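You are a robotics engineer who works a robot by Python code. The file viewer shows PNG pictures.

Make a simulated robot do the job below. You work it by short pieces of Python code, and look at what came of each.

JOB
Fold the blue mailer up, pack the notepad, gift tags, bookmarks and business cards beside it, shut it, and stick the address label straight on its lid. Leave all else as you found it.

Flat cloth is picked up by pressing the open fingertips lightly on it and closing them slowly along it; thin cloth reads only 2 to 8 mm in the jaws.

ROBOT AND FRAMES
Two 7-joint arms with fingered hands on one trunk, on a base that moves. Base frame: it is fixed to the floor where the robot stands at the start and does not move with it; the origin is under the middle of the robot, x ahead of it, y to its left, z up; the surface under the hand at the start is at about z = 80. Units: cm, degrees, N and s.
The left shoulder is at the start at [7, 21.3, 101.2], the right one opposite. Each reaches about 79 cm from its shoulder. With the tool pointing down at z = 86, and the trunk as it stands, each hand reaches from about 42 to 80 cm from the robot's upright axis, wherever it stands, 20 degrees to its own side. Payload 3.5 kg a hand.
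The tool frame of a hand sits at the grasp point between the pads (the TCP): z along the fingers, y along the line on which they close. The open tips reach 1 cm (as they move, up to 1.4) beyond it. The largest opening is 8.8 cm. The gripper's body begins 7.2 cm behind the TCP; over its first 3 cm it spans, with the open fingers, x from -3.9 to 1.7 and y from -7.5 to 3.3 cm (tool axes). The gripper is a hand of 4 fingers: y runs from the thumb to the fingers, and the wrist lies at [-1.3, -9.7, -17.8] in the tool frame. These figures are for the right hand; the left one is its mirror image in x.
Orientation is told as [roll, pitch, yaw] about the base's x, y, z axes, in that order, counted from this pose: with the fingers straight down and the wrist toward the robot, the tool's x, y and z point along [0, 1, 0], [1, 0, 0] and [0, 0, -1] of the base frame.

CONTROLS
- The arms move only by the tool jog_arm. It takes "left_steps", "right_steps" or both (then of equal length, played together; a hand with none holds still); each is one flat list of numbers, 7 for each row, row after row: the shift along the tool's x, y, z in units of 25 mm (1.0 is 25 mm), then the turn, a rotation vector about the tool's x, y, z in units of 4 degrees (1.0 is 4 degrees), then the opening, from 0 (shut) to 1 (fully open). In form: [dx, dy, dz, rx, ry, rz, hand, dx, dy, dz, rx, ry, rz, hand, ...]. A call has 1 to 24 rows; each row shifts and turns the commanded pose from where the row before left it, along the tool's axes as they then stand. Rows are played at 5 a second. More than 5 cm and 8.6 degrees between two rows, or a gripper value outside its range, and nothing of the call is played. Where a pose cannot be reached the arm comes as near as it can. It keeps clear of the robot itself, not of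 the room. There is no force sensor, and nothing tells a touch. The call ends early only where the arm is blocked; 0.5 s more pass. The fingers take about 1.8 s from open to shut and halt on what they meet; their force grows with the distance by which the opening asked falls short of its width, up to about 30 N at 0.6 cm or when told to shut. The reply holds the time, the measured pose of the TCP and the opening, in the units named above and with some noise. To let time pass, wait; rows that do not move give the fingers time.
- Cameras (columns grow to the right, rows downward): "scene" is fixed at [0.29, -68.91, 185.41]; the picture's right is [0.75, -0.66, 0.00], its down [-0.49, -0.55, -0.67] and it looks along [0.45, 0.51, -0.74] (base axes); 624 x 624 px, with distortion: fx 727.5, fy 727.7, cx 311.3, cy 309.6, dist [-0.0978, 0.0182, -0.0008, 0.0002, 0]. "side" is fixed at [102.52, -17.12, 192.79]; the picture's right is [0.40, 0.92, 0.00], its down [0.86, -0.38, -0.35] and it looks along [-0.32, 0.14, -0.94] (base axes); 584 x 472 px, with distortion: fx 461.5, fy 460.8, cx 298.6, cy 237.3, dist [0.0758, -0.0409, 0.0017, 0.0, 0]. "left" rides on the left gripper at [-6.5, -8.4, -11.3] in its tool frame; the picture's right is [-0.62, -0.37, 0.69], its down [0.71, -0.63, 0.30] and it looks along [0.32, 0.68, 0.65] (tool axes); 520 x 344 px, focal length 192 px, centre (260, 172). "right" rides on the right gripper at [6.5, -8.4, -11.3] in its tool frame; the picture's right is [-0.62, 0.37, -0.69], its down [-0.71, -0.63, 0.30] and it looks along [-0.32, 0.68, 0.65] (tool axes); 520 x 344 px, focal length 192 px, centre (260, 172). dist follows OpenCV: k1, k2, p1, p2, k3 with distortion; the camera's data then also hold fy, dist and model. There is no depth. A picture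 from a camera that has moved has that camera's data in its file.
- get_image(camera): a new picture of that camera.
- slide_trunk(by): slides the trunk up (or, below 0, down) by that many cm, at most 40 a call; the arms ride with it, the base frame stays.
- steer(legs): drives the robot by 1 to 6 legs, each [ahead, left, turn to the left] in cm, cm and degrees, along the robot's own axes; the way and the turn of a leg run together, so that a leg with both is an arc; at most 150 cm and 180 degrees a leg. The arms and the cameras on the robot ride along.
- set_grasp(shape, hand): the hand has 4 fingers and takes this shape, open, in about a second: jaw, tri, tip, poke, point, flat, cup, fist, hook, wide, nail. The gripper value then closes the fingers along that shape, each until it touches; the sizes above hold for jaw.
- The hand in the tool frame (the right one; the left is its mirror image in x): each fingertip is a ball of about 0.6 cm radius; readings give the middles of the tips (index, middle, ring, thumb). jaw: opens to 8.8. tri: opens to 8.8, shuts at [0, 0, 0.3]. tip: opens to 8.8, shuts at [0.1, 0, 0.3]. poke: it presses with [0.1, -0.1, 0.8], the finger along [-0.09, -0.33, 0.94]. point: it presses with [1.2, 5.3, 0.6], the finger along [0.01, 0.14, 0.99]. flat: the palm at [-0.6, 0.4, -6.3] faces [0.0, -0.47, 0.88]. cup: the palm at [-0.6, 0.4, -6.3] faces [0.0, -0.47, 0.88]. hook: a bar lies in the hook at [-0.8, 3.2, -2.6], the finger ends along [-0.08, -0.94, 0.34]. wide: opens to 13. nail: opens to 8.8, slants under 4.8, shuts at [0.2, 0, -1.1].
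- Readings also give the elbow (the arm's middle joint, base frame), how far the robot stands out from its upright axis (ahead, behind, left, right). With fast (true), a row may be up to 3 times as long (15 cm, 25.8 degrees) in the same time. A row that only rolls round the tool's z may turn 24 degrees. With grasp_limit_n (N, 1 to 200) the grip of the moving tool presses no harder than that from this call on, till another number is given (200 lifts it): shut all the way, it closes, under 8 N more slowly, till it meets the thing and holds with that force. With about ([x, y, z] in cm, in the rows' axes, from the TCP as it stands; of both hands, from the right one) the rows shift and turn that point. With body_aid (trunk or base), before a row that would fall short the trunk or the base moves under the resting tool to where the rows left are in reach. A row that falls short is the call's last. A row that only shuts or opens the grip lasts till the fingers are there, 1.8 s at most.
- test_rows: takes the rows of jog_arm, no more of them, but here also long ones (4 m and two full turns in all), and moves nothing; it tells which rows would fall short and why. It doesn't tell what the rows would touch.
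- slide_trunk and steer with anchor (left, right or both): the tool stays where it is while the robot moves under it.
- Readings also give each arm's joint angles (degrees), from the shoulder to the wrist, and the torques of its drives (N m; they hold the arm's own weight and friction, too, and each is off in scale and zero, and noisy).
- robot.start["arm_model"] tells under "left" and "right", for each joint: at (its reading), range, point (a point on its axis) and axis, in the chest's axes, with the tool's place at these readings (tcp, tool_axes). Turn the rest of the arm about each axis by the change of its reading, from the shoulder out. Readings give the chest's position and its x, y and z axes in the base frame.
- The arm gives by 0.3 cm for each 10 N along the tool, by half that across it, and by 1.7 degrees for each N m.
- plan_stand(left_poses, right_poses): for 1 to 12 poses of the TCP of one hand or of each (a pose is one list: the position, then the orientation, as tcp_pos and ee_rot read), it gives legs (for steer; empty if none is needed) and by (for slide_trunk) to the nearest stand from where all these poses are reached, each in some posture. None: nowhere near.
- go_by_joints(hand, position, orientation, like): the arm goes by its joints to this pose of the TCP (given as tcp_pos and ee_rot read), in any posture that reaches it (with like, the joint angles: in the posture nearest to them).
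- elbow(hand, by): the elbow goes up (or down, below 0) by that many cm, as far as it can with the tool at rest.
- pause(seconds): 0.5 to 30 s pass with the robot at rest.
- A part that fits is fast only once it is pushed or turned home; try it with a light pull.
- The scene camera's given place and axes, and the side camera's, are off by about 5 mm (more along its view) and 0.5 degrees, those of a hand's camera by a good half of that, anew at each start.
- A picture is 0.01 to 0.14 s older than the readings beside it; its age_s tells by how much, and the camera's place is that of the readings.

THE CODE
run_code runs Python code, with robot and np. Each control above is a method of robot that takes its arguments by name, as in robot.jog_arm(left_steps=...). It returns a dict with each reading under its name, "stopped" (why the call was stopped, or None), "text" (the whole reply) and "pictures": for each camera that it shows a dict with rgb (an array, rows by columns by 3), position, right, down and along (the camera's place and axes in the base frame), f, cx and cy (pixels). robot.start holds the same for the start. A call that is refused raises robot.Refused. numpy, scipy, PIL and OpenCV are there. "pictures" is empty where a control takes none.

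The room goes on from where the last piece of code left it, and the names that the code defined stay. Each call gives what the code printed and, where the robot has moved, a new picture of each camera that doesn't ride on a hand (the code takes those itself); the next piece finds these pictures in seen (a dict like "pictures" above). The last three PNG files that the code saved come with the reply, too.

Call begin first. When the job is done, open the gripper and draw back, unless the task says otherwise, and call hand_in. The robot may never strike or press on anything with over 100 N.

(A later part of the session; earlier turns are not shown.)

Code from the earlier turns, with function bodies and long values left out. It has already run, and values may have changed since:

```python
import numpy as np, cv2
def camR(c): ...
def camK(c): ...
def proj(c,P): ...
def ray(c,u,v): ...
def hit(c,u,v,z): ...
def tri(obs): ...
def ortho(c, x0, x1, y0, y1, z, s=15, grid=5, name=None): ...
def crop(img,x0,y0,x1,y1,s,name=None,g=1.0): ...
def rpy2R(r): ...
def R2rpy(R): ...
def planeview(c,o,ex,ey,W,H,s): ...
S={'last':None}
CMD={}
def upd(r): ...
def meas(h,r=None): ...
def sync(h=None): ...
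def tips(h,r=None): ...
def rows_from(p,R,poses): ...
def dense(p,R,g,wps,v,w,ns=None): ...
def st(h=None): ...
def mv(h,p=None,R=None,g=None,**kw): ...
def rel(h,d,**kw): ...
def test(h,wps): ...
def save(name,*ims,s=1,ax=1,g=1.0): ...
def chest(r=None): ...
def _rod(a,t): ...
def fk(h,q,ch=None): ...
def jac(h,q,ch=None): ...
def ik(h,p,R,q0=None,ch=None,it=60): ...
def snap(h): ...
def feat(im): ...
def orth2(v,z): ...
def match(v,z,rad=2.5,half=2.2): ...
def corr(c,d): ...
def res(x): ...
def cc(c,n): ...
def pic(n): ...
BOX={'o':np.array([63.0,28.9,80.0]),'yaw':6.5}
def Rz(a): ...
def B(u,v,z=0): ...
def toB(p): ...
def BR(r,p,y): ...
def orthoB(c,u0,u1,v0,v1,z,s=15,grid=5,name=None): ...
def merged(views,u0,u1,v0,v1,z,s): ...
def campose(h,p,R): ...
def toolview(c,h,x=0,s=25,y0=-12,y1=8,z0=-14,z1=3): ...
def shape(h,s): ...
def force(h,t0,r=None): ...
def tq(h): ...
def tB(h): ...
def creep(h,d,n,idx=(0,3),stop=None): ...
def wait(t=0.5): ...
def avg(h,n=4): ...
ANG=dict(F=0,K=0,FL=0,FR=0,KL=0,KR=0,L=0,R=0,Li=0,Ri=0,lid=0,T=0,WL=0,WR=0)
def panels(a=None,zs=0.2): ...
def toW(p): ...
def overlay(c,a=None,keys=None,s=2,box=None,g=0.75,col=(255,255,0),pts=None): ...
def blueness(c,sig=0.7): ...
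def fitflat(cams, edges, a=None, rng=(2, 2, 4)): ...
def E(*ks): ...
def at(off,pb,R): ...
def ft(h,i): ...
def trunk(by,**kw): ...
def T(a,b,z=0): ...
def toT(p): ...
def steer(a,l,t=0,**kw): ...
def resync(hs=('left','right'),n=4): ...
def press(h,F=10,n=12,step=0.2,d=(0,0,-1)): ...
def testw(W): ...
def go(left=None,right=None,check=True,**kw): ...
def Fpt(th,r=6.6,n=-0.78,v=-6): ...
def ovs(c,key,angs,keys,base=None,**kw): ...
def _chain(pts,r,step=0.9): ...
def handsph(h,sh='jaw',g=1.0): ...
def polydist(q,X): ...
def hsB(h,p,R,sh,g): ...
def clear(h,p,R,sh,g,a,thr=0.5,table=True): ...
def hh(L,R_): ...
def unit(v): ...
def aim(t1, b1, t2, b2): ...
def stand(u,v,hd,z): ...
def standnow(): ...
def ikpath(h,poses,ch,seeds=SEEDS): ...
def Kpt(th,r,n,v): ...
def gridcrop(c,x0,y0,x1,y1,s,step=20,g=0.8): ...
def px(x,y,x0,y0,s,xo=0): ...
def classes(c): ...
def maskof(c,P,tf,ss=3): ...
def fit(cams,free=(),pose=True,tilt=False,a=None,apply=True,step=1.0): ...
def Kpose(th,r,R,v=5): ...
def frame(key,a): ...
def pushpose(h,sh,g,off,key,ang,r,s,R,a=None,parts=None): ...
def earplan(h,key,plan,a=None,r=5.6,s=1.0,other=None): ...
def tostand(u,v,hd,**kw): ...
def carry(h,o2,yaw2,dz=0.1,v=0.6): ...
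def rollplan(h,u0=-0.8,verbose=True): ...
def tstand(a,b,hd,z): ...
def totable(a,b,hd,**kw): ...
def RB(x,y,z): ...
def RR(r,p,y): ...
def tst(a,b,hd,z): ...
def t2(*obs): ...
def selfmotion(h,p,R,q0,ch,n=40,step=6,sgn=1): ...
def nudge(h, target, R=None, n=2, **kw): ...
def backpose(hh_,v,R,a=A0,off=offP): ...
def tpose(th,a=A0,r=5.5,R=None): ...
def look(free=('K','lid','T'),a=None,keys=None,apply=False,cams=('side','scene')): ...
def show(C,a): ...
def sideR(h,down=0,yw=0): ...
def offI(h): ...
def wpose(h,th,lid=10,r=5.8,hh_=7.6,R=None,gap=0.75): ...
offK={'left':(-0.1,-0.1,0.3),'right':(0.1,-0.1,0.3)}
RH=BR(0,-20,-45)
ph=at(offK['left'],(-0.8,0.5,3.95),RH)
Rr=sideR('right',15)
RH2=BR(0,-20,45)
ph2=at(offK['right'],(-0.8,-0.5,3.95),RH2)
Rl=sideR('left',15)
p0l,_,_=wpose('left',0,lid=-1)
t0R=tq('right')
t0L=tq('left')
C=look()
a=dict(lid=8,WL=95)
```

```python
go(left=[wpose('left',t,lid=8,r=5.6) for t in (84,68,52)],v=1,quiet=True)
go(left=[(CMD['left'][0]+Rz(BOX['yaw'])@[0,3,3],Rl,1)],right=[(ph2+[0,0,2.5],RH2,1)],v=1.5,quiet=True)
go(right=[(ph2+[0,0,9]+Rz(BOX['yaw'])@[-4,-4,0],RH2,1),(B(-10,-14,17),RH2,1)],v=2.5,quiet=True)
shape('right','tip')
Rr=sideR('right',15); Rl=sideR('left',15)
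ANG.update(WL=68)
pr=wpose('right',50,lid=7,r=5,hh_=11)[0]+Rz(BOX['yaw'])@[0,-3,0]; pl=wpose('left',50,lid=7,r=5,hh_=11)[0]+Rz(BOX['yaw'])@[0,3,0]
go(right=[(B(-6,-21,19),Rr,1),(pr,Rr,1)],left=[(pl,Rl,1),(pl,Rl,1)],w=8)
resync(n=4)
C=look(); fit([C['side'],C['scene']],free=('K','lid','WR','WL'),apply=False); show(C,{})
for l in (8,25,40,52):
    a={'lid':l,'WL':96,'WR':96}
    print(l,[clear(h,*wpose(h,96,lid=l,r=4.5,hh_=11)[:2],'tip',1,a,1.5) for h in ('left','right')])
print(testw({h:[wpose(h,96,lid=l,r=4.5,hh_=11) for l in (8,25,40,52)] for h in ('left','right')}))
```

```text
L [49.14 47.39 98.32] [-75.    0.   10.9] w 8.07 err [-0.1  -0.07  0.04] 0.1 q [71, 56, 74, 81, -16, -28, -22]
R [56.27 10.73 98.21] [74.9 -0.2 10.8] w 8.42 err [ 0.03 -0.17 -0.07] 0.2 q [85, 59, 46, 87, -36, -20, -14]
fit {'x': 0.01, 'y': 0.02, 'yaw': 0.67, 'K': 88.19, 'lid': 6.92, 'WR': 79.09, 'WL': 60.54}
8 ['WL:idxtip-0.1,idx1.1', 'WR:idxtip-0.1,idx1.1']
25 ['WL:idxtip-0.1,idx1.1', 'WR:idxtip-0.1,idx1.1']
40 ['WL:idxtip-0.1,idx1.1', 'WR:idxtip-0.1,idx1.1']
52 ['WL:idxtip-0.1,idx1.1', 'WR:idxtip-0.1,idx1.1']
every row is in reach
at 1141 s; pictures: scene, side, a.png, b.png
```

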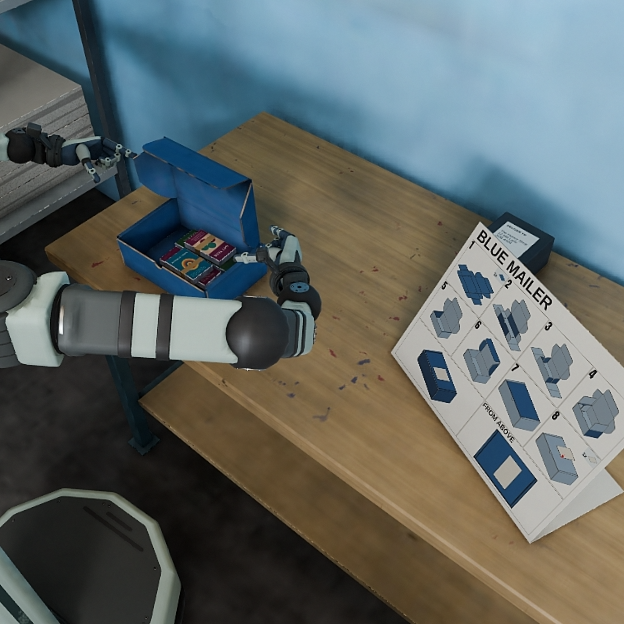

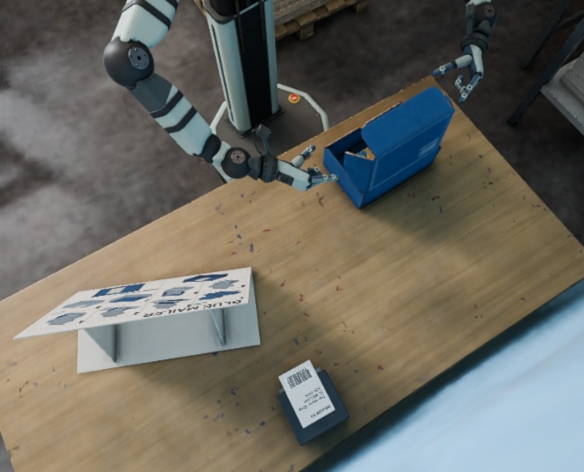

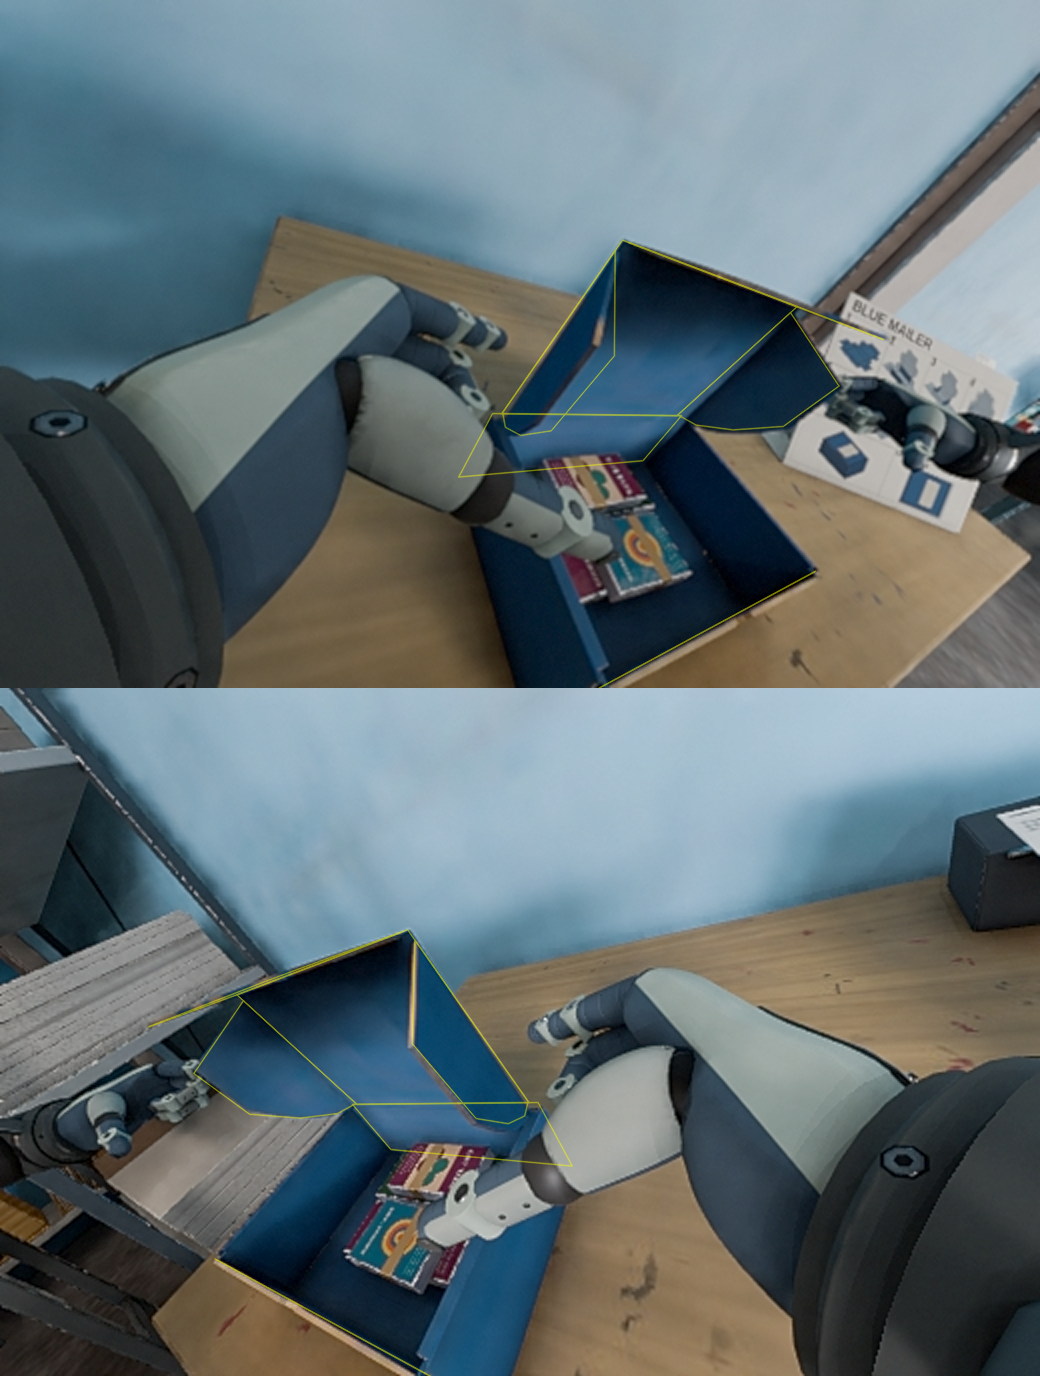

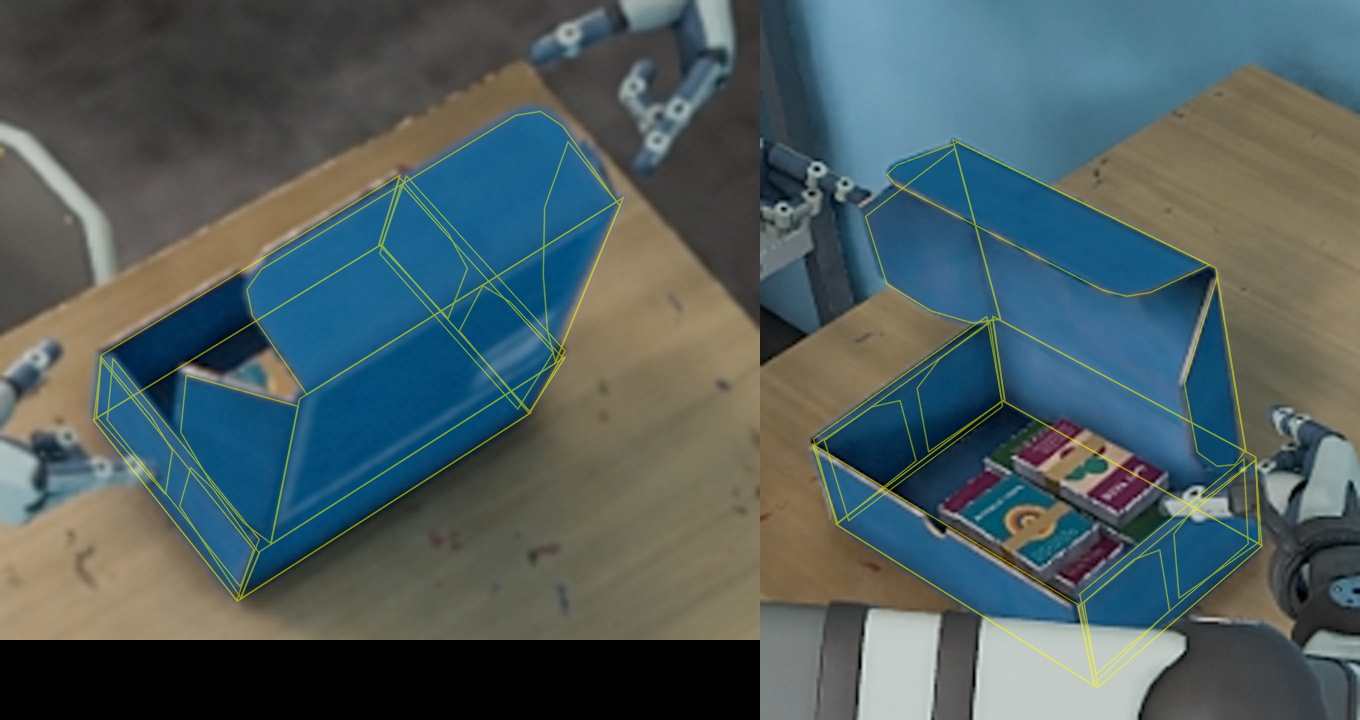

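```python
ANG.update(WL=57,WR=70)
t0R=tq('right'); t0L=tq('left')
go(left=[wpose('left',t,lid=8,r=4.7,hh_=11) for t in (57,78,90,100)],right=[wpose('right',t,lid=8,r=4.7,hh_=11) for t in (68,83,92,100)],v=0.7)
C=look(); print(force('right',t0R),force('left',t0L),tB('left')[0],tB('right')[0])
show(C,dict(lid=8,WL=95,WR=95))
```

```text
L [49.11 40.68 98.12] [-74.8   0.1  11.1] w 7.63 err [0.14 0.27 0.06] 0.3 q [72, 53, 72, 90, -17, -16, -25]
R [53.45 17.43 97.83] [75.  -0.1 10.7] w 8.58 err [ 0.06  0.09 -0.23] 0.2 q [86, 54, 46, 96, -35, -7, -18]
[ 1.03 -3.1   0.29] [-0.79  4.14 -0.88] [ 2.94 11.88 18.08] [  2.59 -11.57  17.83]
at 1147 s; pictures: scene, side, a.png, b.png
```

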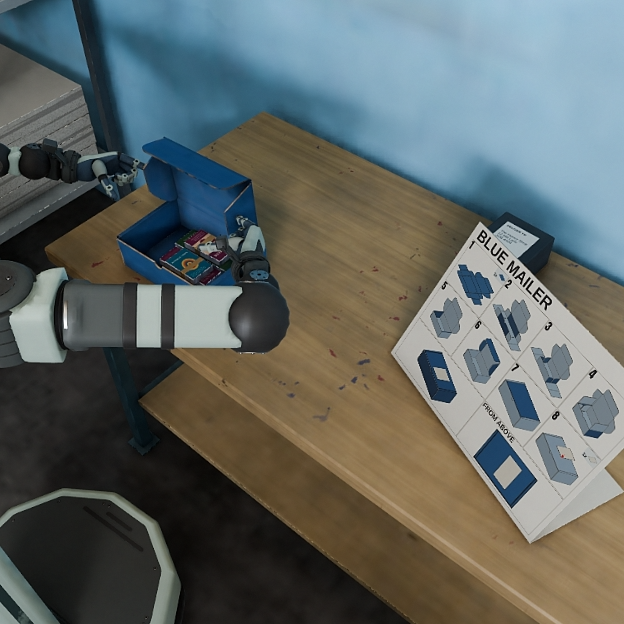

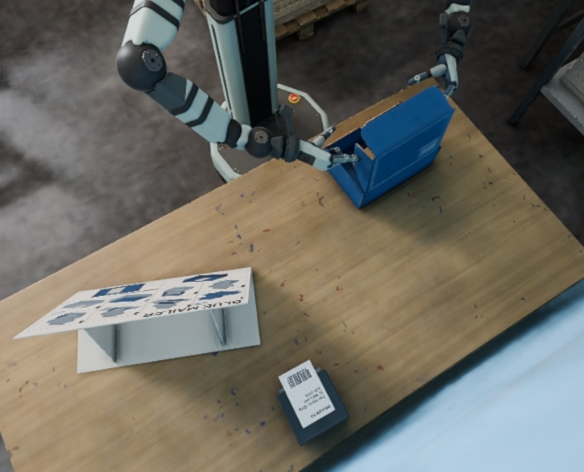

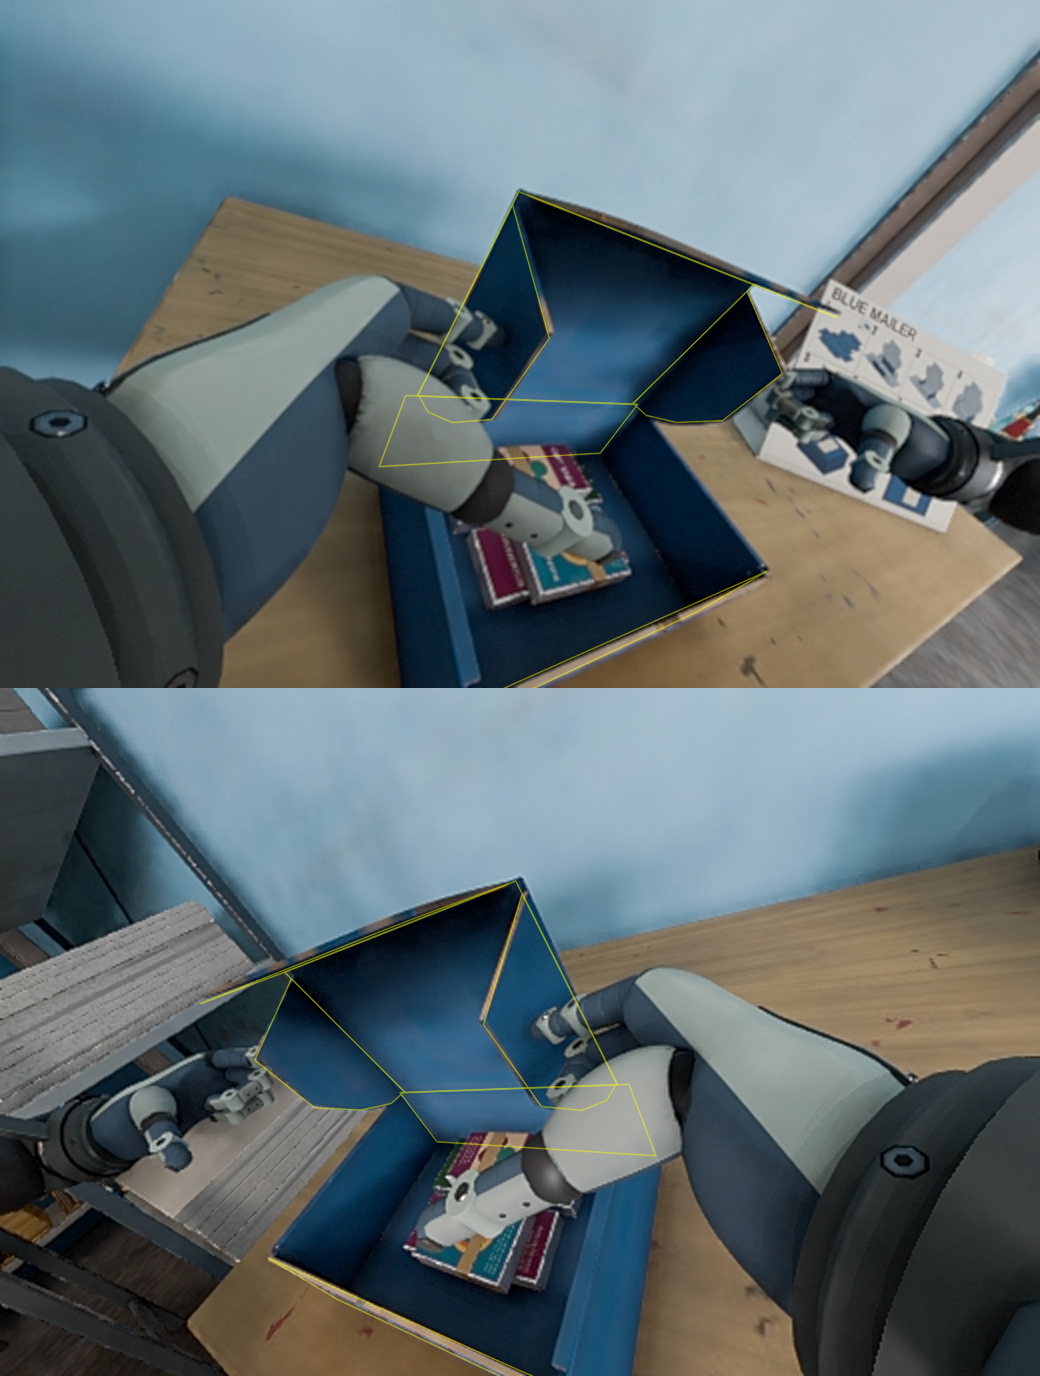

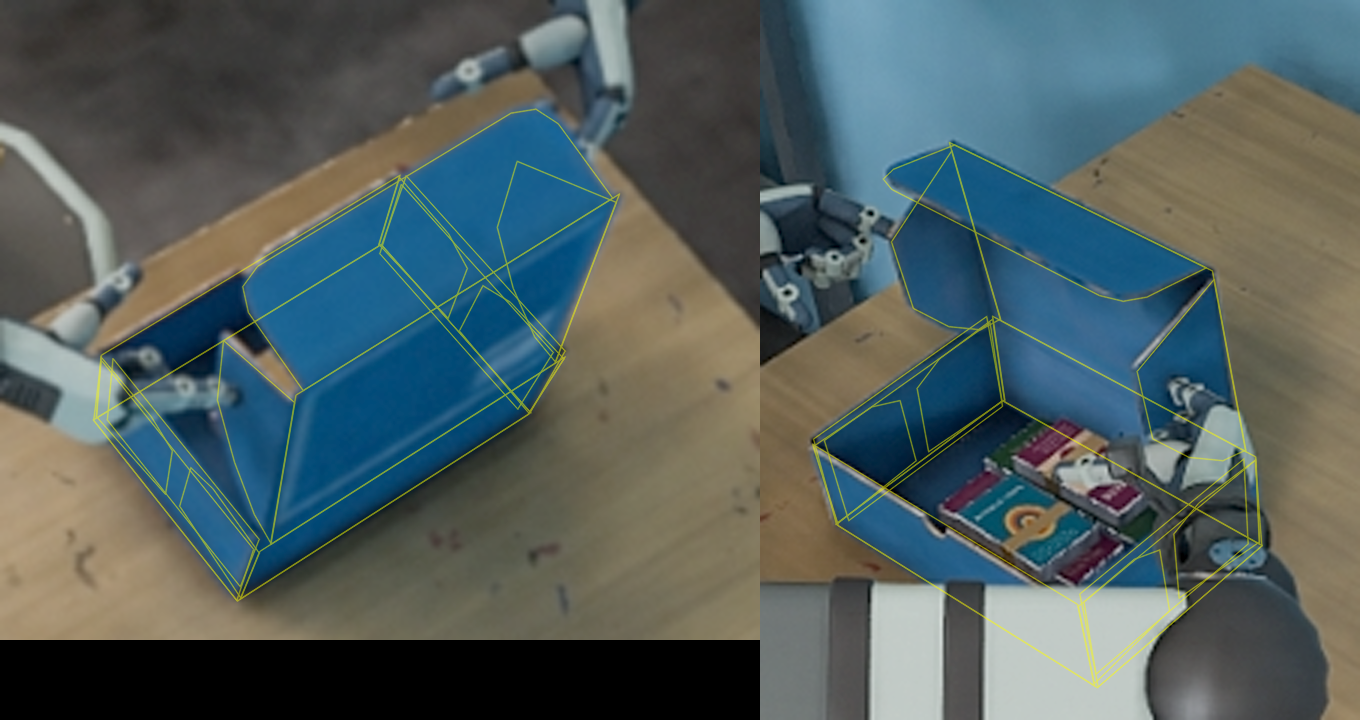

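```python
ANG['T']=70
go(left=[wpose('left',101,lid=l,r=4.7,hh_=11) for l in (15,22,29)],right=[wpose('right',100,lid=l,r=4.7,hh_=11) for l in (15,22,29)],v=0.5)
C=look(); print(force('right',t0R),force('left',t0L),tB('left')[0],tB('right')[0])
a=dict(lid=26,WL=95,WR=95); fit([C['side'],C['scene']],free=('K','lid'),a=a,apply=False); show(C,a)
```

```text
L [45.84 39.68 95.3 ] [-74.9   0.1  10.9] w 8.29 err [ 0.15 -0.02  0.04] 0.2 q [68, 55, 70, 95, -21, -14, -29]
R [50.1  16.63 95.26] [75.1 -0.2 10.8] w 8.76 err [ 0.   -0.08  0.01] 0.2 q [81, 56, 45, 100, -38, -6, -24]
[ 2.47  1.79 -0.87] [ 1.45 -0.47 -0.31] [-0.6  11.42 15.24] [ -0.72 -11.62  15.27]
fit {'x': -0.0, 'y': 0.11, 'yaw': 0.57, 'K': 88.82, 'lid': 5.32}
at 1150 s; pictures: scene, side, a.png, b.png
```

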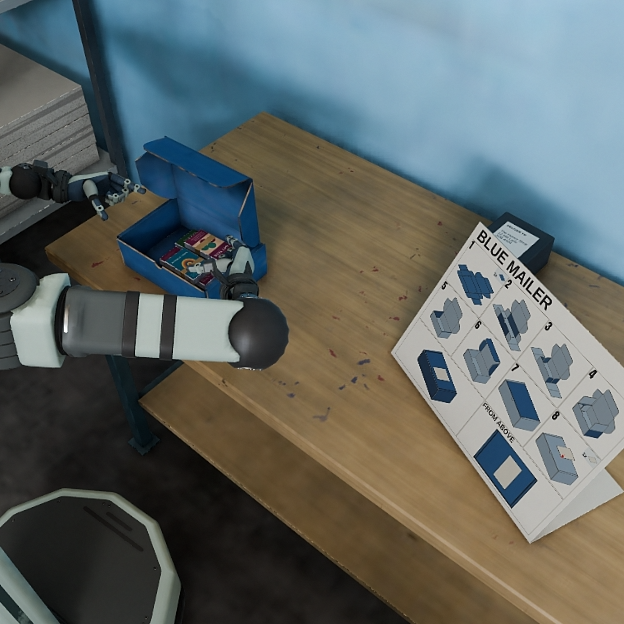

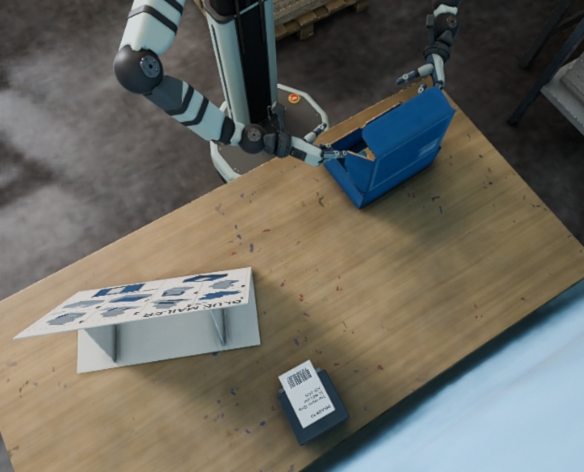

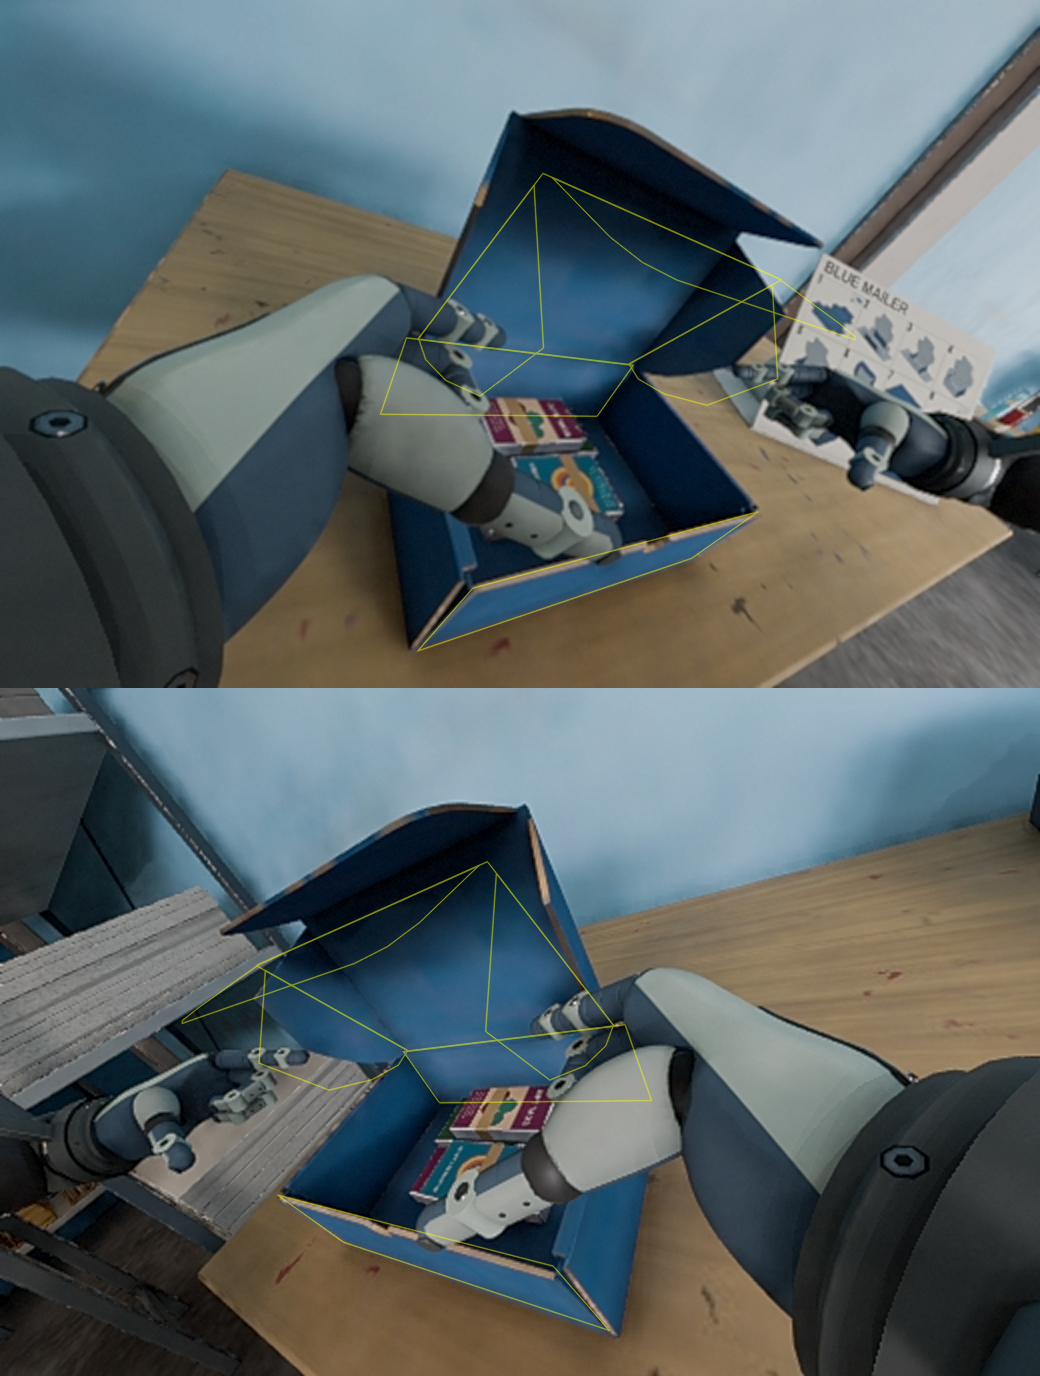

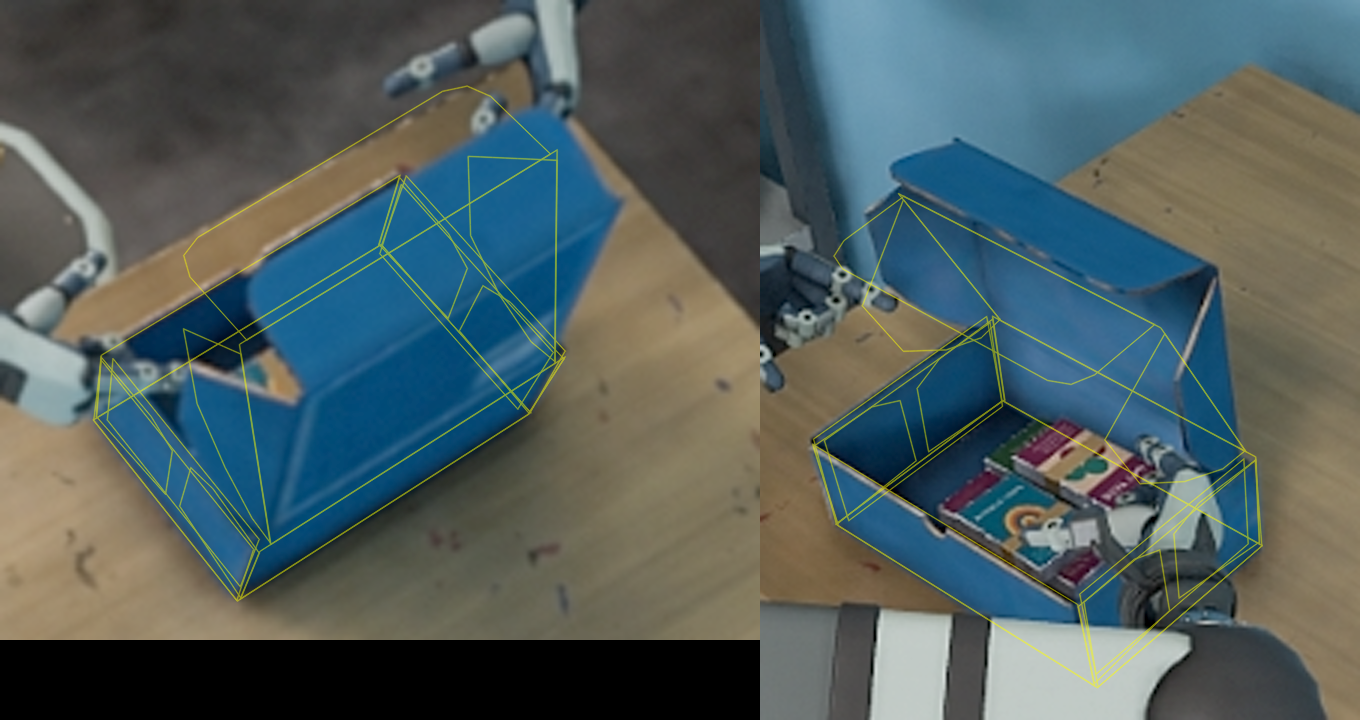

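```python
Q=Rz(BOX['yaw'])
go(left=[(CMD['left'][0]+Q@[-2.5,0,0],Rl,1),(CMD['left'][0]+Q@[-2.5,9,2],Rl,1)],right=[(CMD['right'][0]+Q@[-2.5,0,0],Rr,1),(CMD['right'][0]+Q@[-2.5,-9,2],Rr,1)],v=1.5)
shape('left','jaw'); shape('right','jaw')
go(left=[(None,None,0.5)],right=[(None,None,0.5)],quiet=True); resync(n=3)
print(S['last']['left_fingertips'],S['last']['right_fingertips'])
C=look(); fit([C['side'],C['scene']],free=('K','lid'),a=dict(lid=6),apply=True); show(C,{})
def upose(h,s,hh_=10.5,lid=None,extra=0.0):
    t=1 if h=='left' else -1
    o,e,d,n=frame('lid',{} if lid is None else {'lid':lid})
    R=aim((0,0,1),np.array([0,-t,0])*np.cos(np.radians(8))-d*np.sin(np.radians(8)),(0,1,0),-n)
    return at((0,2.8,0.3),o+e*t*(11.5-s)+d*hh_-n*(0.8+extra),R),R,0.5
for s,th in ((-4,60),(-0.75,90),(3.5,133)):
    print(s,[(toB(upose(h,s)[0]),clear(h,*upose(h,s)[:2],'jaw',0.5,{'WL':th,'WR':th},0.6)) for h in ('left','right')])
print(testw({h:[upose(h,s) for s in (-7,-4,3.5)] for h in ('left','right')}))
```

```text
L [41.61 48.16 97.29] [-74.8   0.1  10.9] w 8.29 err [0.06 0.09 0.03] 0.2 q [72, 68, 66, 96, -21, -26, -27]
R [49.36  7.55 97.34] [75.  -0.1 10.8] w 8.76 err [0.03 0.15 0.09] 0.1 q [89, 71, 39, 102, -35, -20, -24]
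[[-0.55, 2.72, 0.28], [0.83, 2.78, 0.3], [2.32, 2.83, -0.15], [-0.03, -2.81, 0.24]] [[0.48, 2.85, 0.36], [-0.94, 2.81, 0.2], [-2.27, 2.94, -0.03], [-0.02, -2.8, 0.33]]
fit {'x': -0.04, 'y': 0.05, 'yaw': 0.41, 'K': 93.0, 'lid': -1.31}
  box [53.37 29.36 80.  ] 11.3 table [ 16.51 -30.31]
-4 [(array([ 5.53, 15.8 , 18.52]), 'WL:thumbtip0.4'), (array([  5.53, -15.8 ,  18.52]), 'WR:thumbtip0.4')]
-0.75 [(array([ 5.53, 12.55, 18.52]), 'lid:idxtip0.3,midtip0.4 WL:thumbtip0.1,idxtip0.3,midtip0.4'), (array([  5.53, -12.55,  18.52]), 'lid:idxtip0.3,midtip0.4 WR:thumbtip0.1,idxtip0.3,midtip0.4')]
3.5 [(array([ 5.53,  8.3 , 18.52]), 'lid:midtip0.1,idxtip0.1,ringtip0.1 WL:thumbtip0.1'), (array([ 5.53, -8.3 , 18.52]), 'lid:idxtip0.0,midtip0.1,ringtip0.1 WR:thumbtip0.1')]
every row is in reach
at 1157 s; pictures: scene, side, a.png, b.png
```

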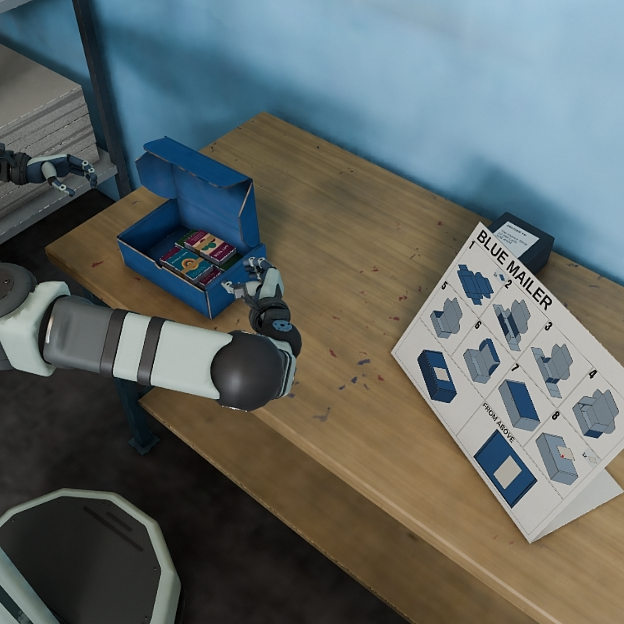

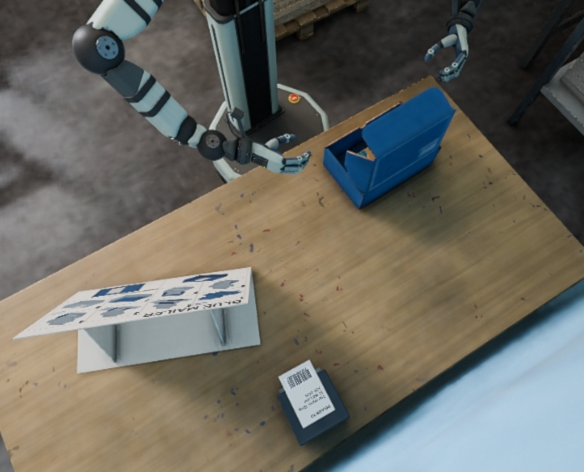

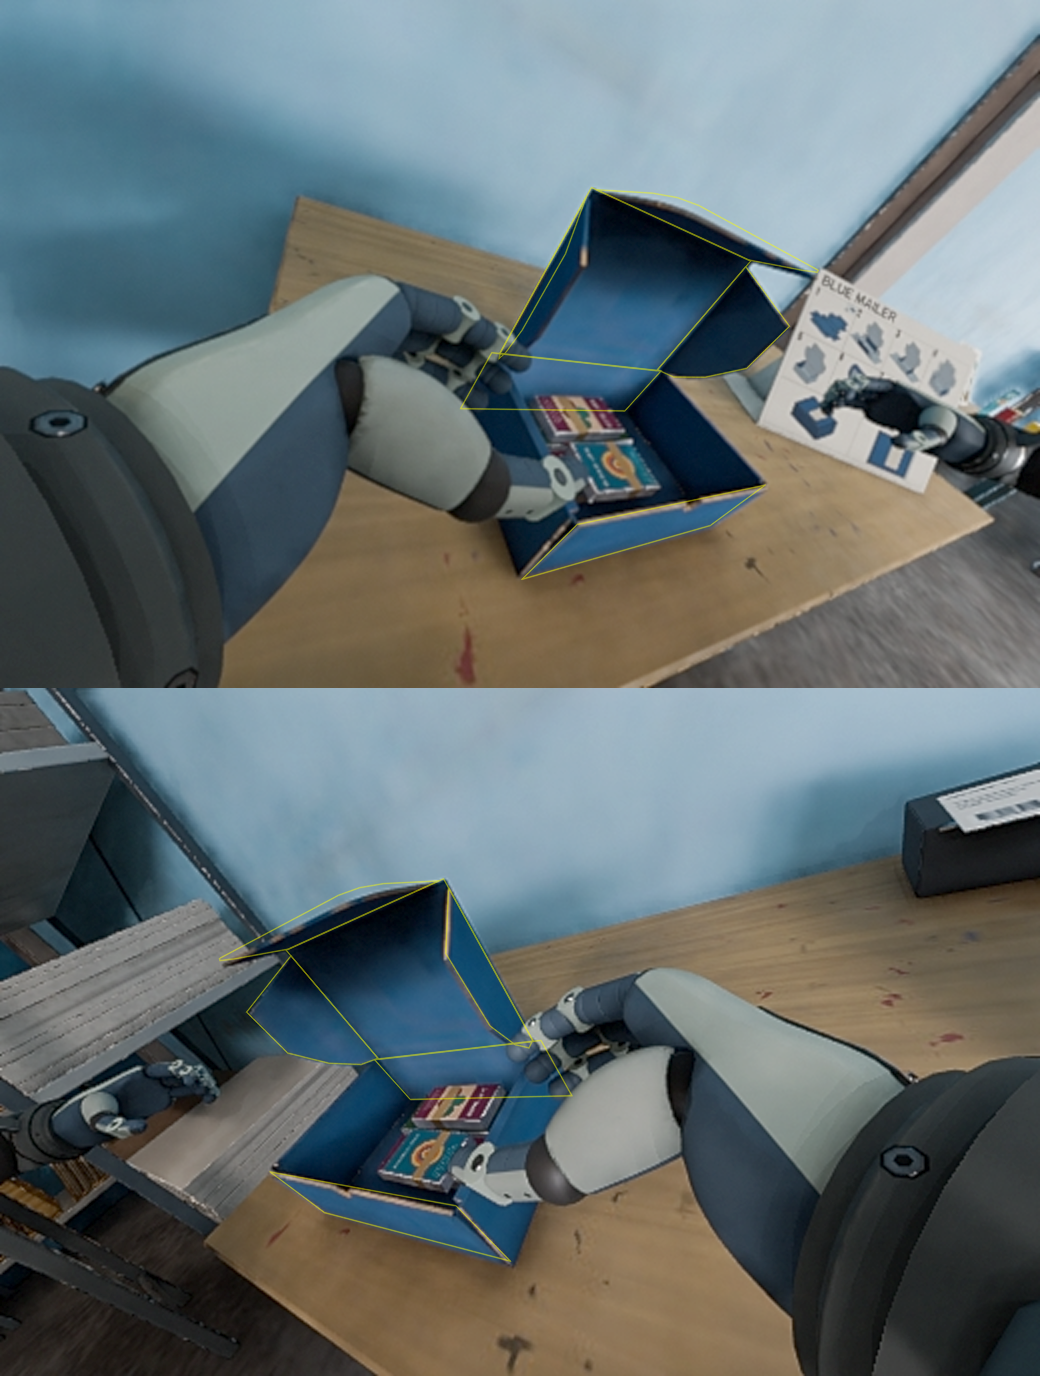

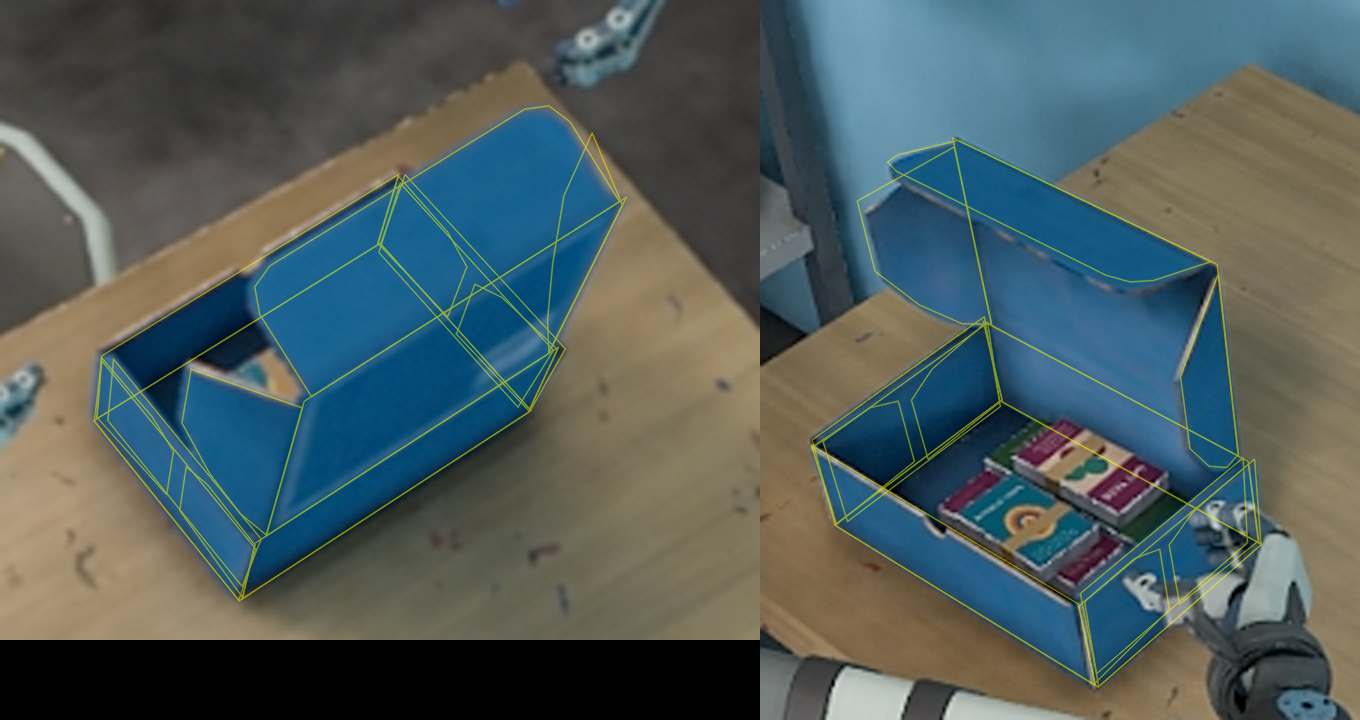

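```python
ANG.update(K=88,lid=6.7,T=73,WL=67,WR=71); BOX['yaw']=10.8
go(left=[upose('left',-7,extra=0.3)],right=[upose('right',-7,extra=0.3)],v=2); t0R=tq('right'); t0L=tq('left')
go(left=[upose('left',s,extra=0.3) for s in (-3,0.8)],right=[upose('right',s,extra=0.3) for s in (-3,0.8)],v=0.6)
C=look(); print(force('right',t0R),force('left',t0L),tB('left'),tB('right'))
show(C,dict(WL=105,WR=105))
```

```text
L [55.8  49.23 98.5 ] [-82.1  -5.   10.7] w 4.4 err [0.1  0.29 0.09] 0.3 q [63, 39, 83, 49, -27, -44, -13]
R [62.68 11.9  98.29] [82.1 -4.6 10.9] w 4.37 err [-0.07 -0.11 -0.12] 0.2 q [71, 46, 58, 58, -48, -29, 2]
L [57.09 41.32 98.31] [-82.1  -4.8  10.6] w 4.49 err [-0.07  0.04 -0.1 ] 0.3 q [66, 36, 78, 60, -26, -31, -16]
R [61.22 19.49 98.27] [82.1 -4.5 10.9] w 4.37 err [-0.07 -0.18 -0.14] 0.2 q [75, 41, 54, 67, -44, -17, -4]
[-1.   -3.94 -0.68] [-0.54  3.41 -0.48] [[ 8.57 10.69 19.04]
 [ 8.74 10.86 17.68]
 [ 8.91 11.51 16.28]
 [ 3.11 10.75 17.93]] [[  8.67 -10.74  18.92]
 [  8.74 -11.09  17.53]
 [  8.97 -11.5   16.26]
 [  2.96 -10.9   18.08]]
at 1162 s; pictures: scene, side, a.png, b.png
```

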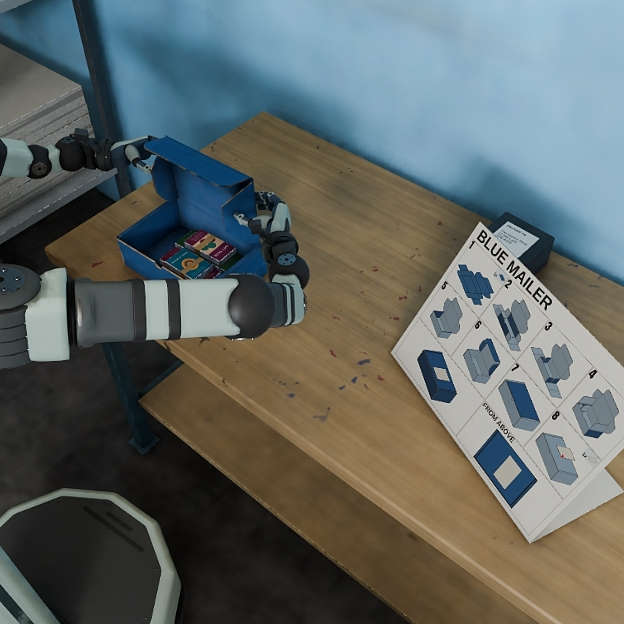

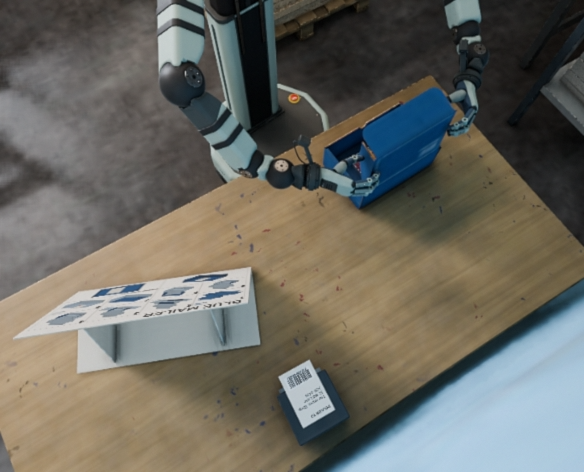

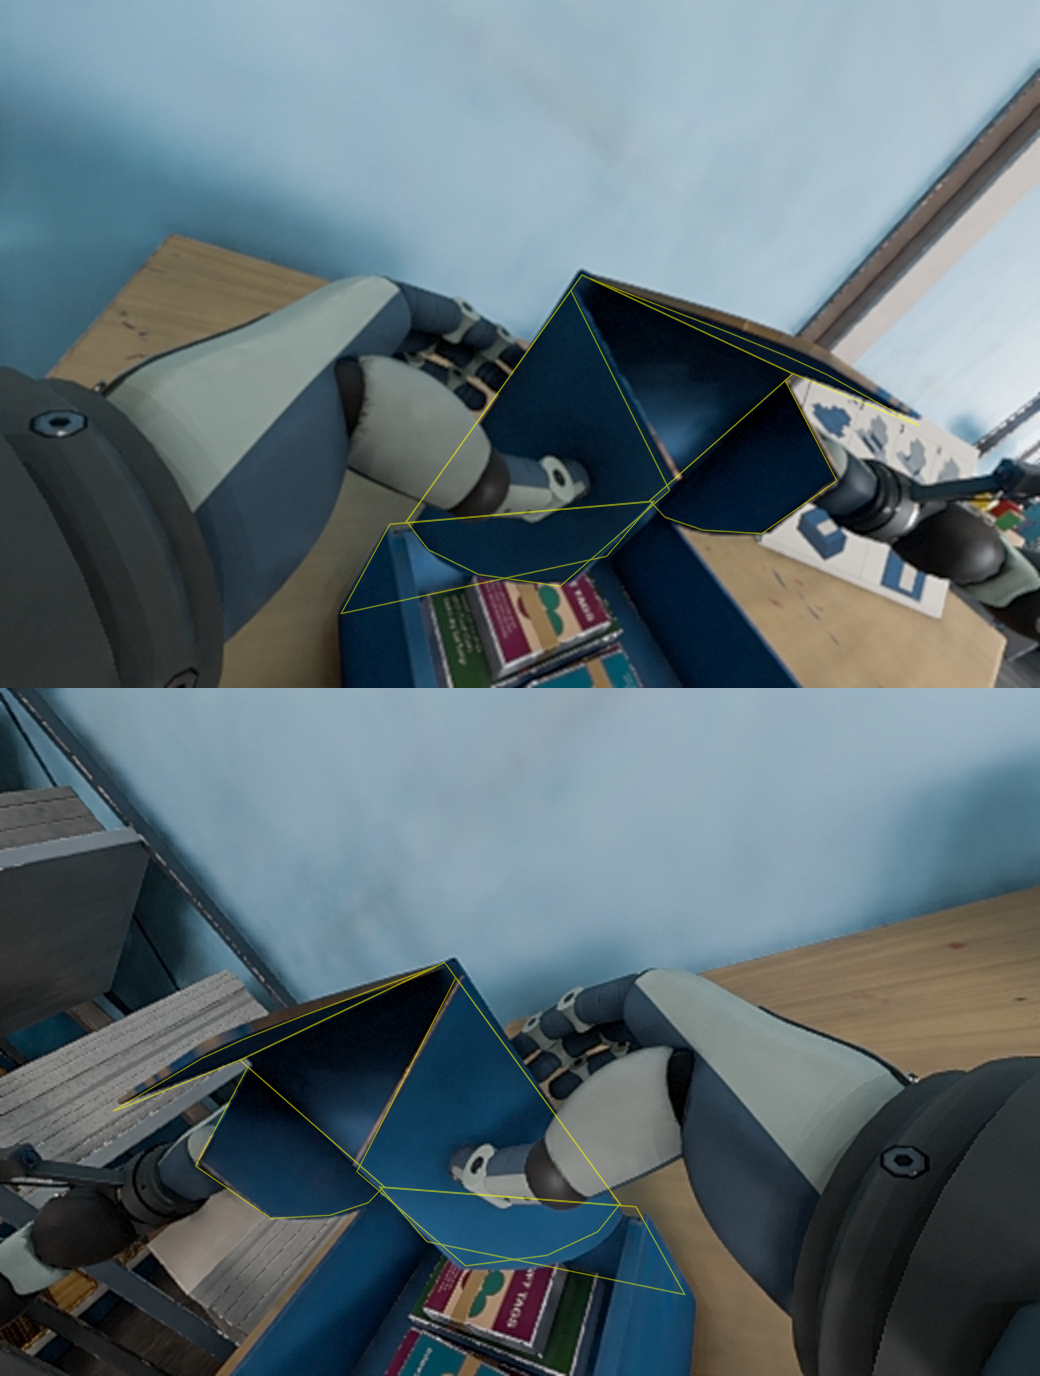

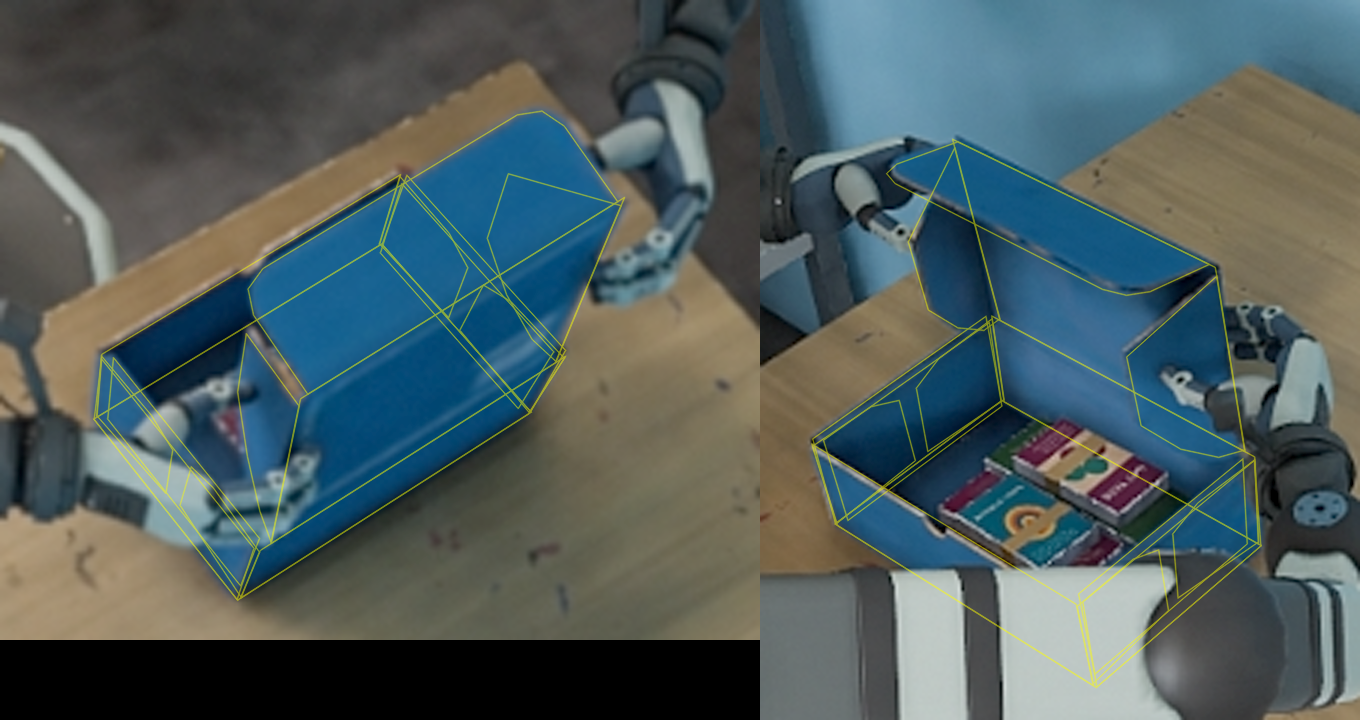

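```python
go(left=[upose('left',2.5,extra=0.1)],right=[upose('right',2.55,extra=0.1)],v=0.4)
C=look(); print(force('right',t0R),force('left',t0L),tB('left'),tB('right'))
a=dict(WL=123,WR=123)
im1=np.concatenate([overlay(C[h],a,keys=['lid','T','K','WL','WR','F'],box=(160,100,460,344),s=2) for h in('left','right')],1)
go(left=[upose('left',s,extra=0.3) for s in (0,-2.5)],right=[upose('right',s,extra=0.3) for s in (0,-2.5)],v=0.4,quiet=True)
go(left=[upose('left',-5,extra=0.3)],right=[upose('right',-5,extra=0.3)],v=1,quiet=True)
C=look(); a=dict(WL=93,WR=93); show(C,a); save('c.png',im1)
```

```text
L [57.21 39.63 98.3 ] [-82.   -4.9  10.6] w 4.4 err [-0.08  0.06 -0.1 ] 0.3 q [66, 35, 77, 62, -26, -28, -16]
R [60.71 21.15 98.35] [82.1 -4.5 10.9] w 4.43 err [-0.05 -0.2  -0.05] 0.2 q [76, 40, 54, 69, -44, -15, -5]
[-2.14 -5.34 -0.05] [-1.14  4.71 -0.5 ] [[ 8.37  9.01 19.04]
 [ 8.54  9.18 17.68]
 [ 8.72  9.83 16.27]
 [ 2.79  9.13 18.14]] [[ 8.48 -9.01 19.  ]
 [ 8.55 -9.36 17.61]
 [ 8.78 -9.77 16.34]
 [ 2.77 -9.18 18.16]]
at 1168 s; pictures: scene, side, a.png, b.png, c.png
```

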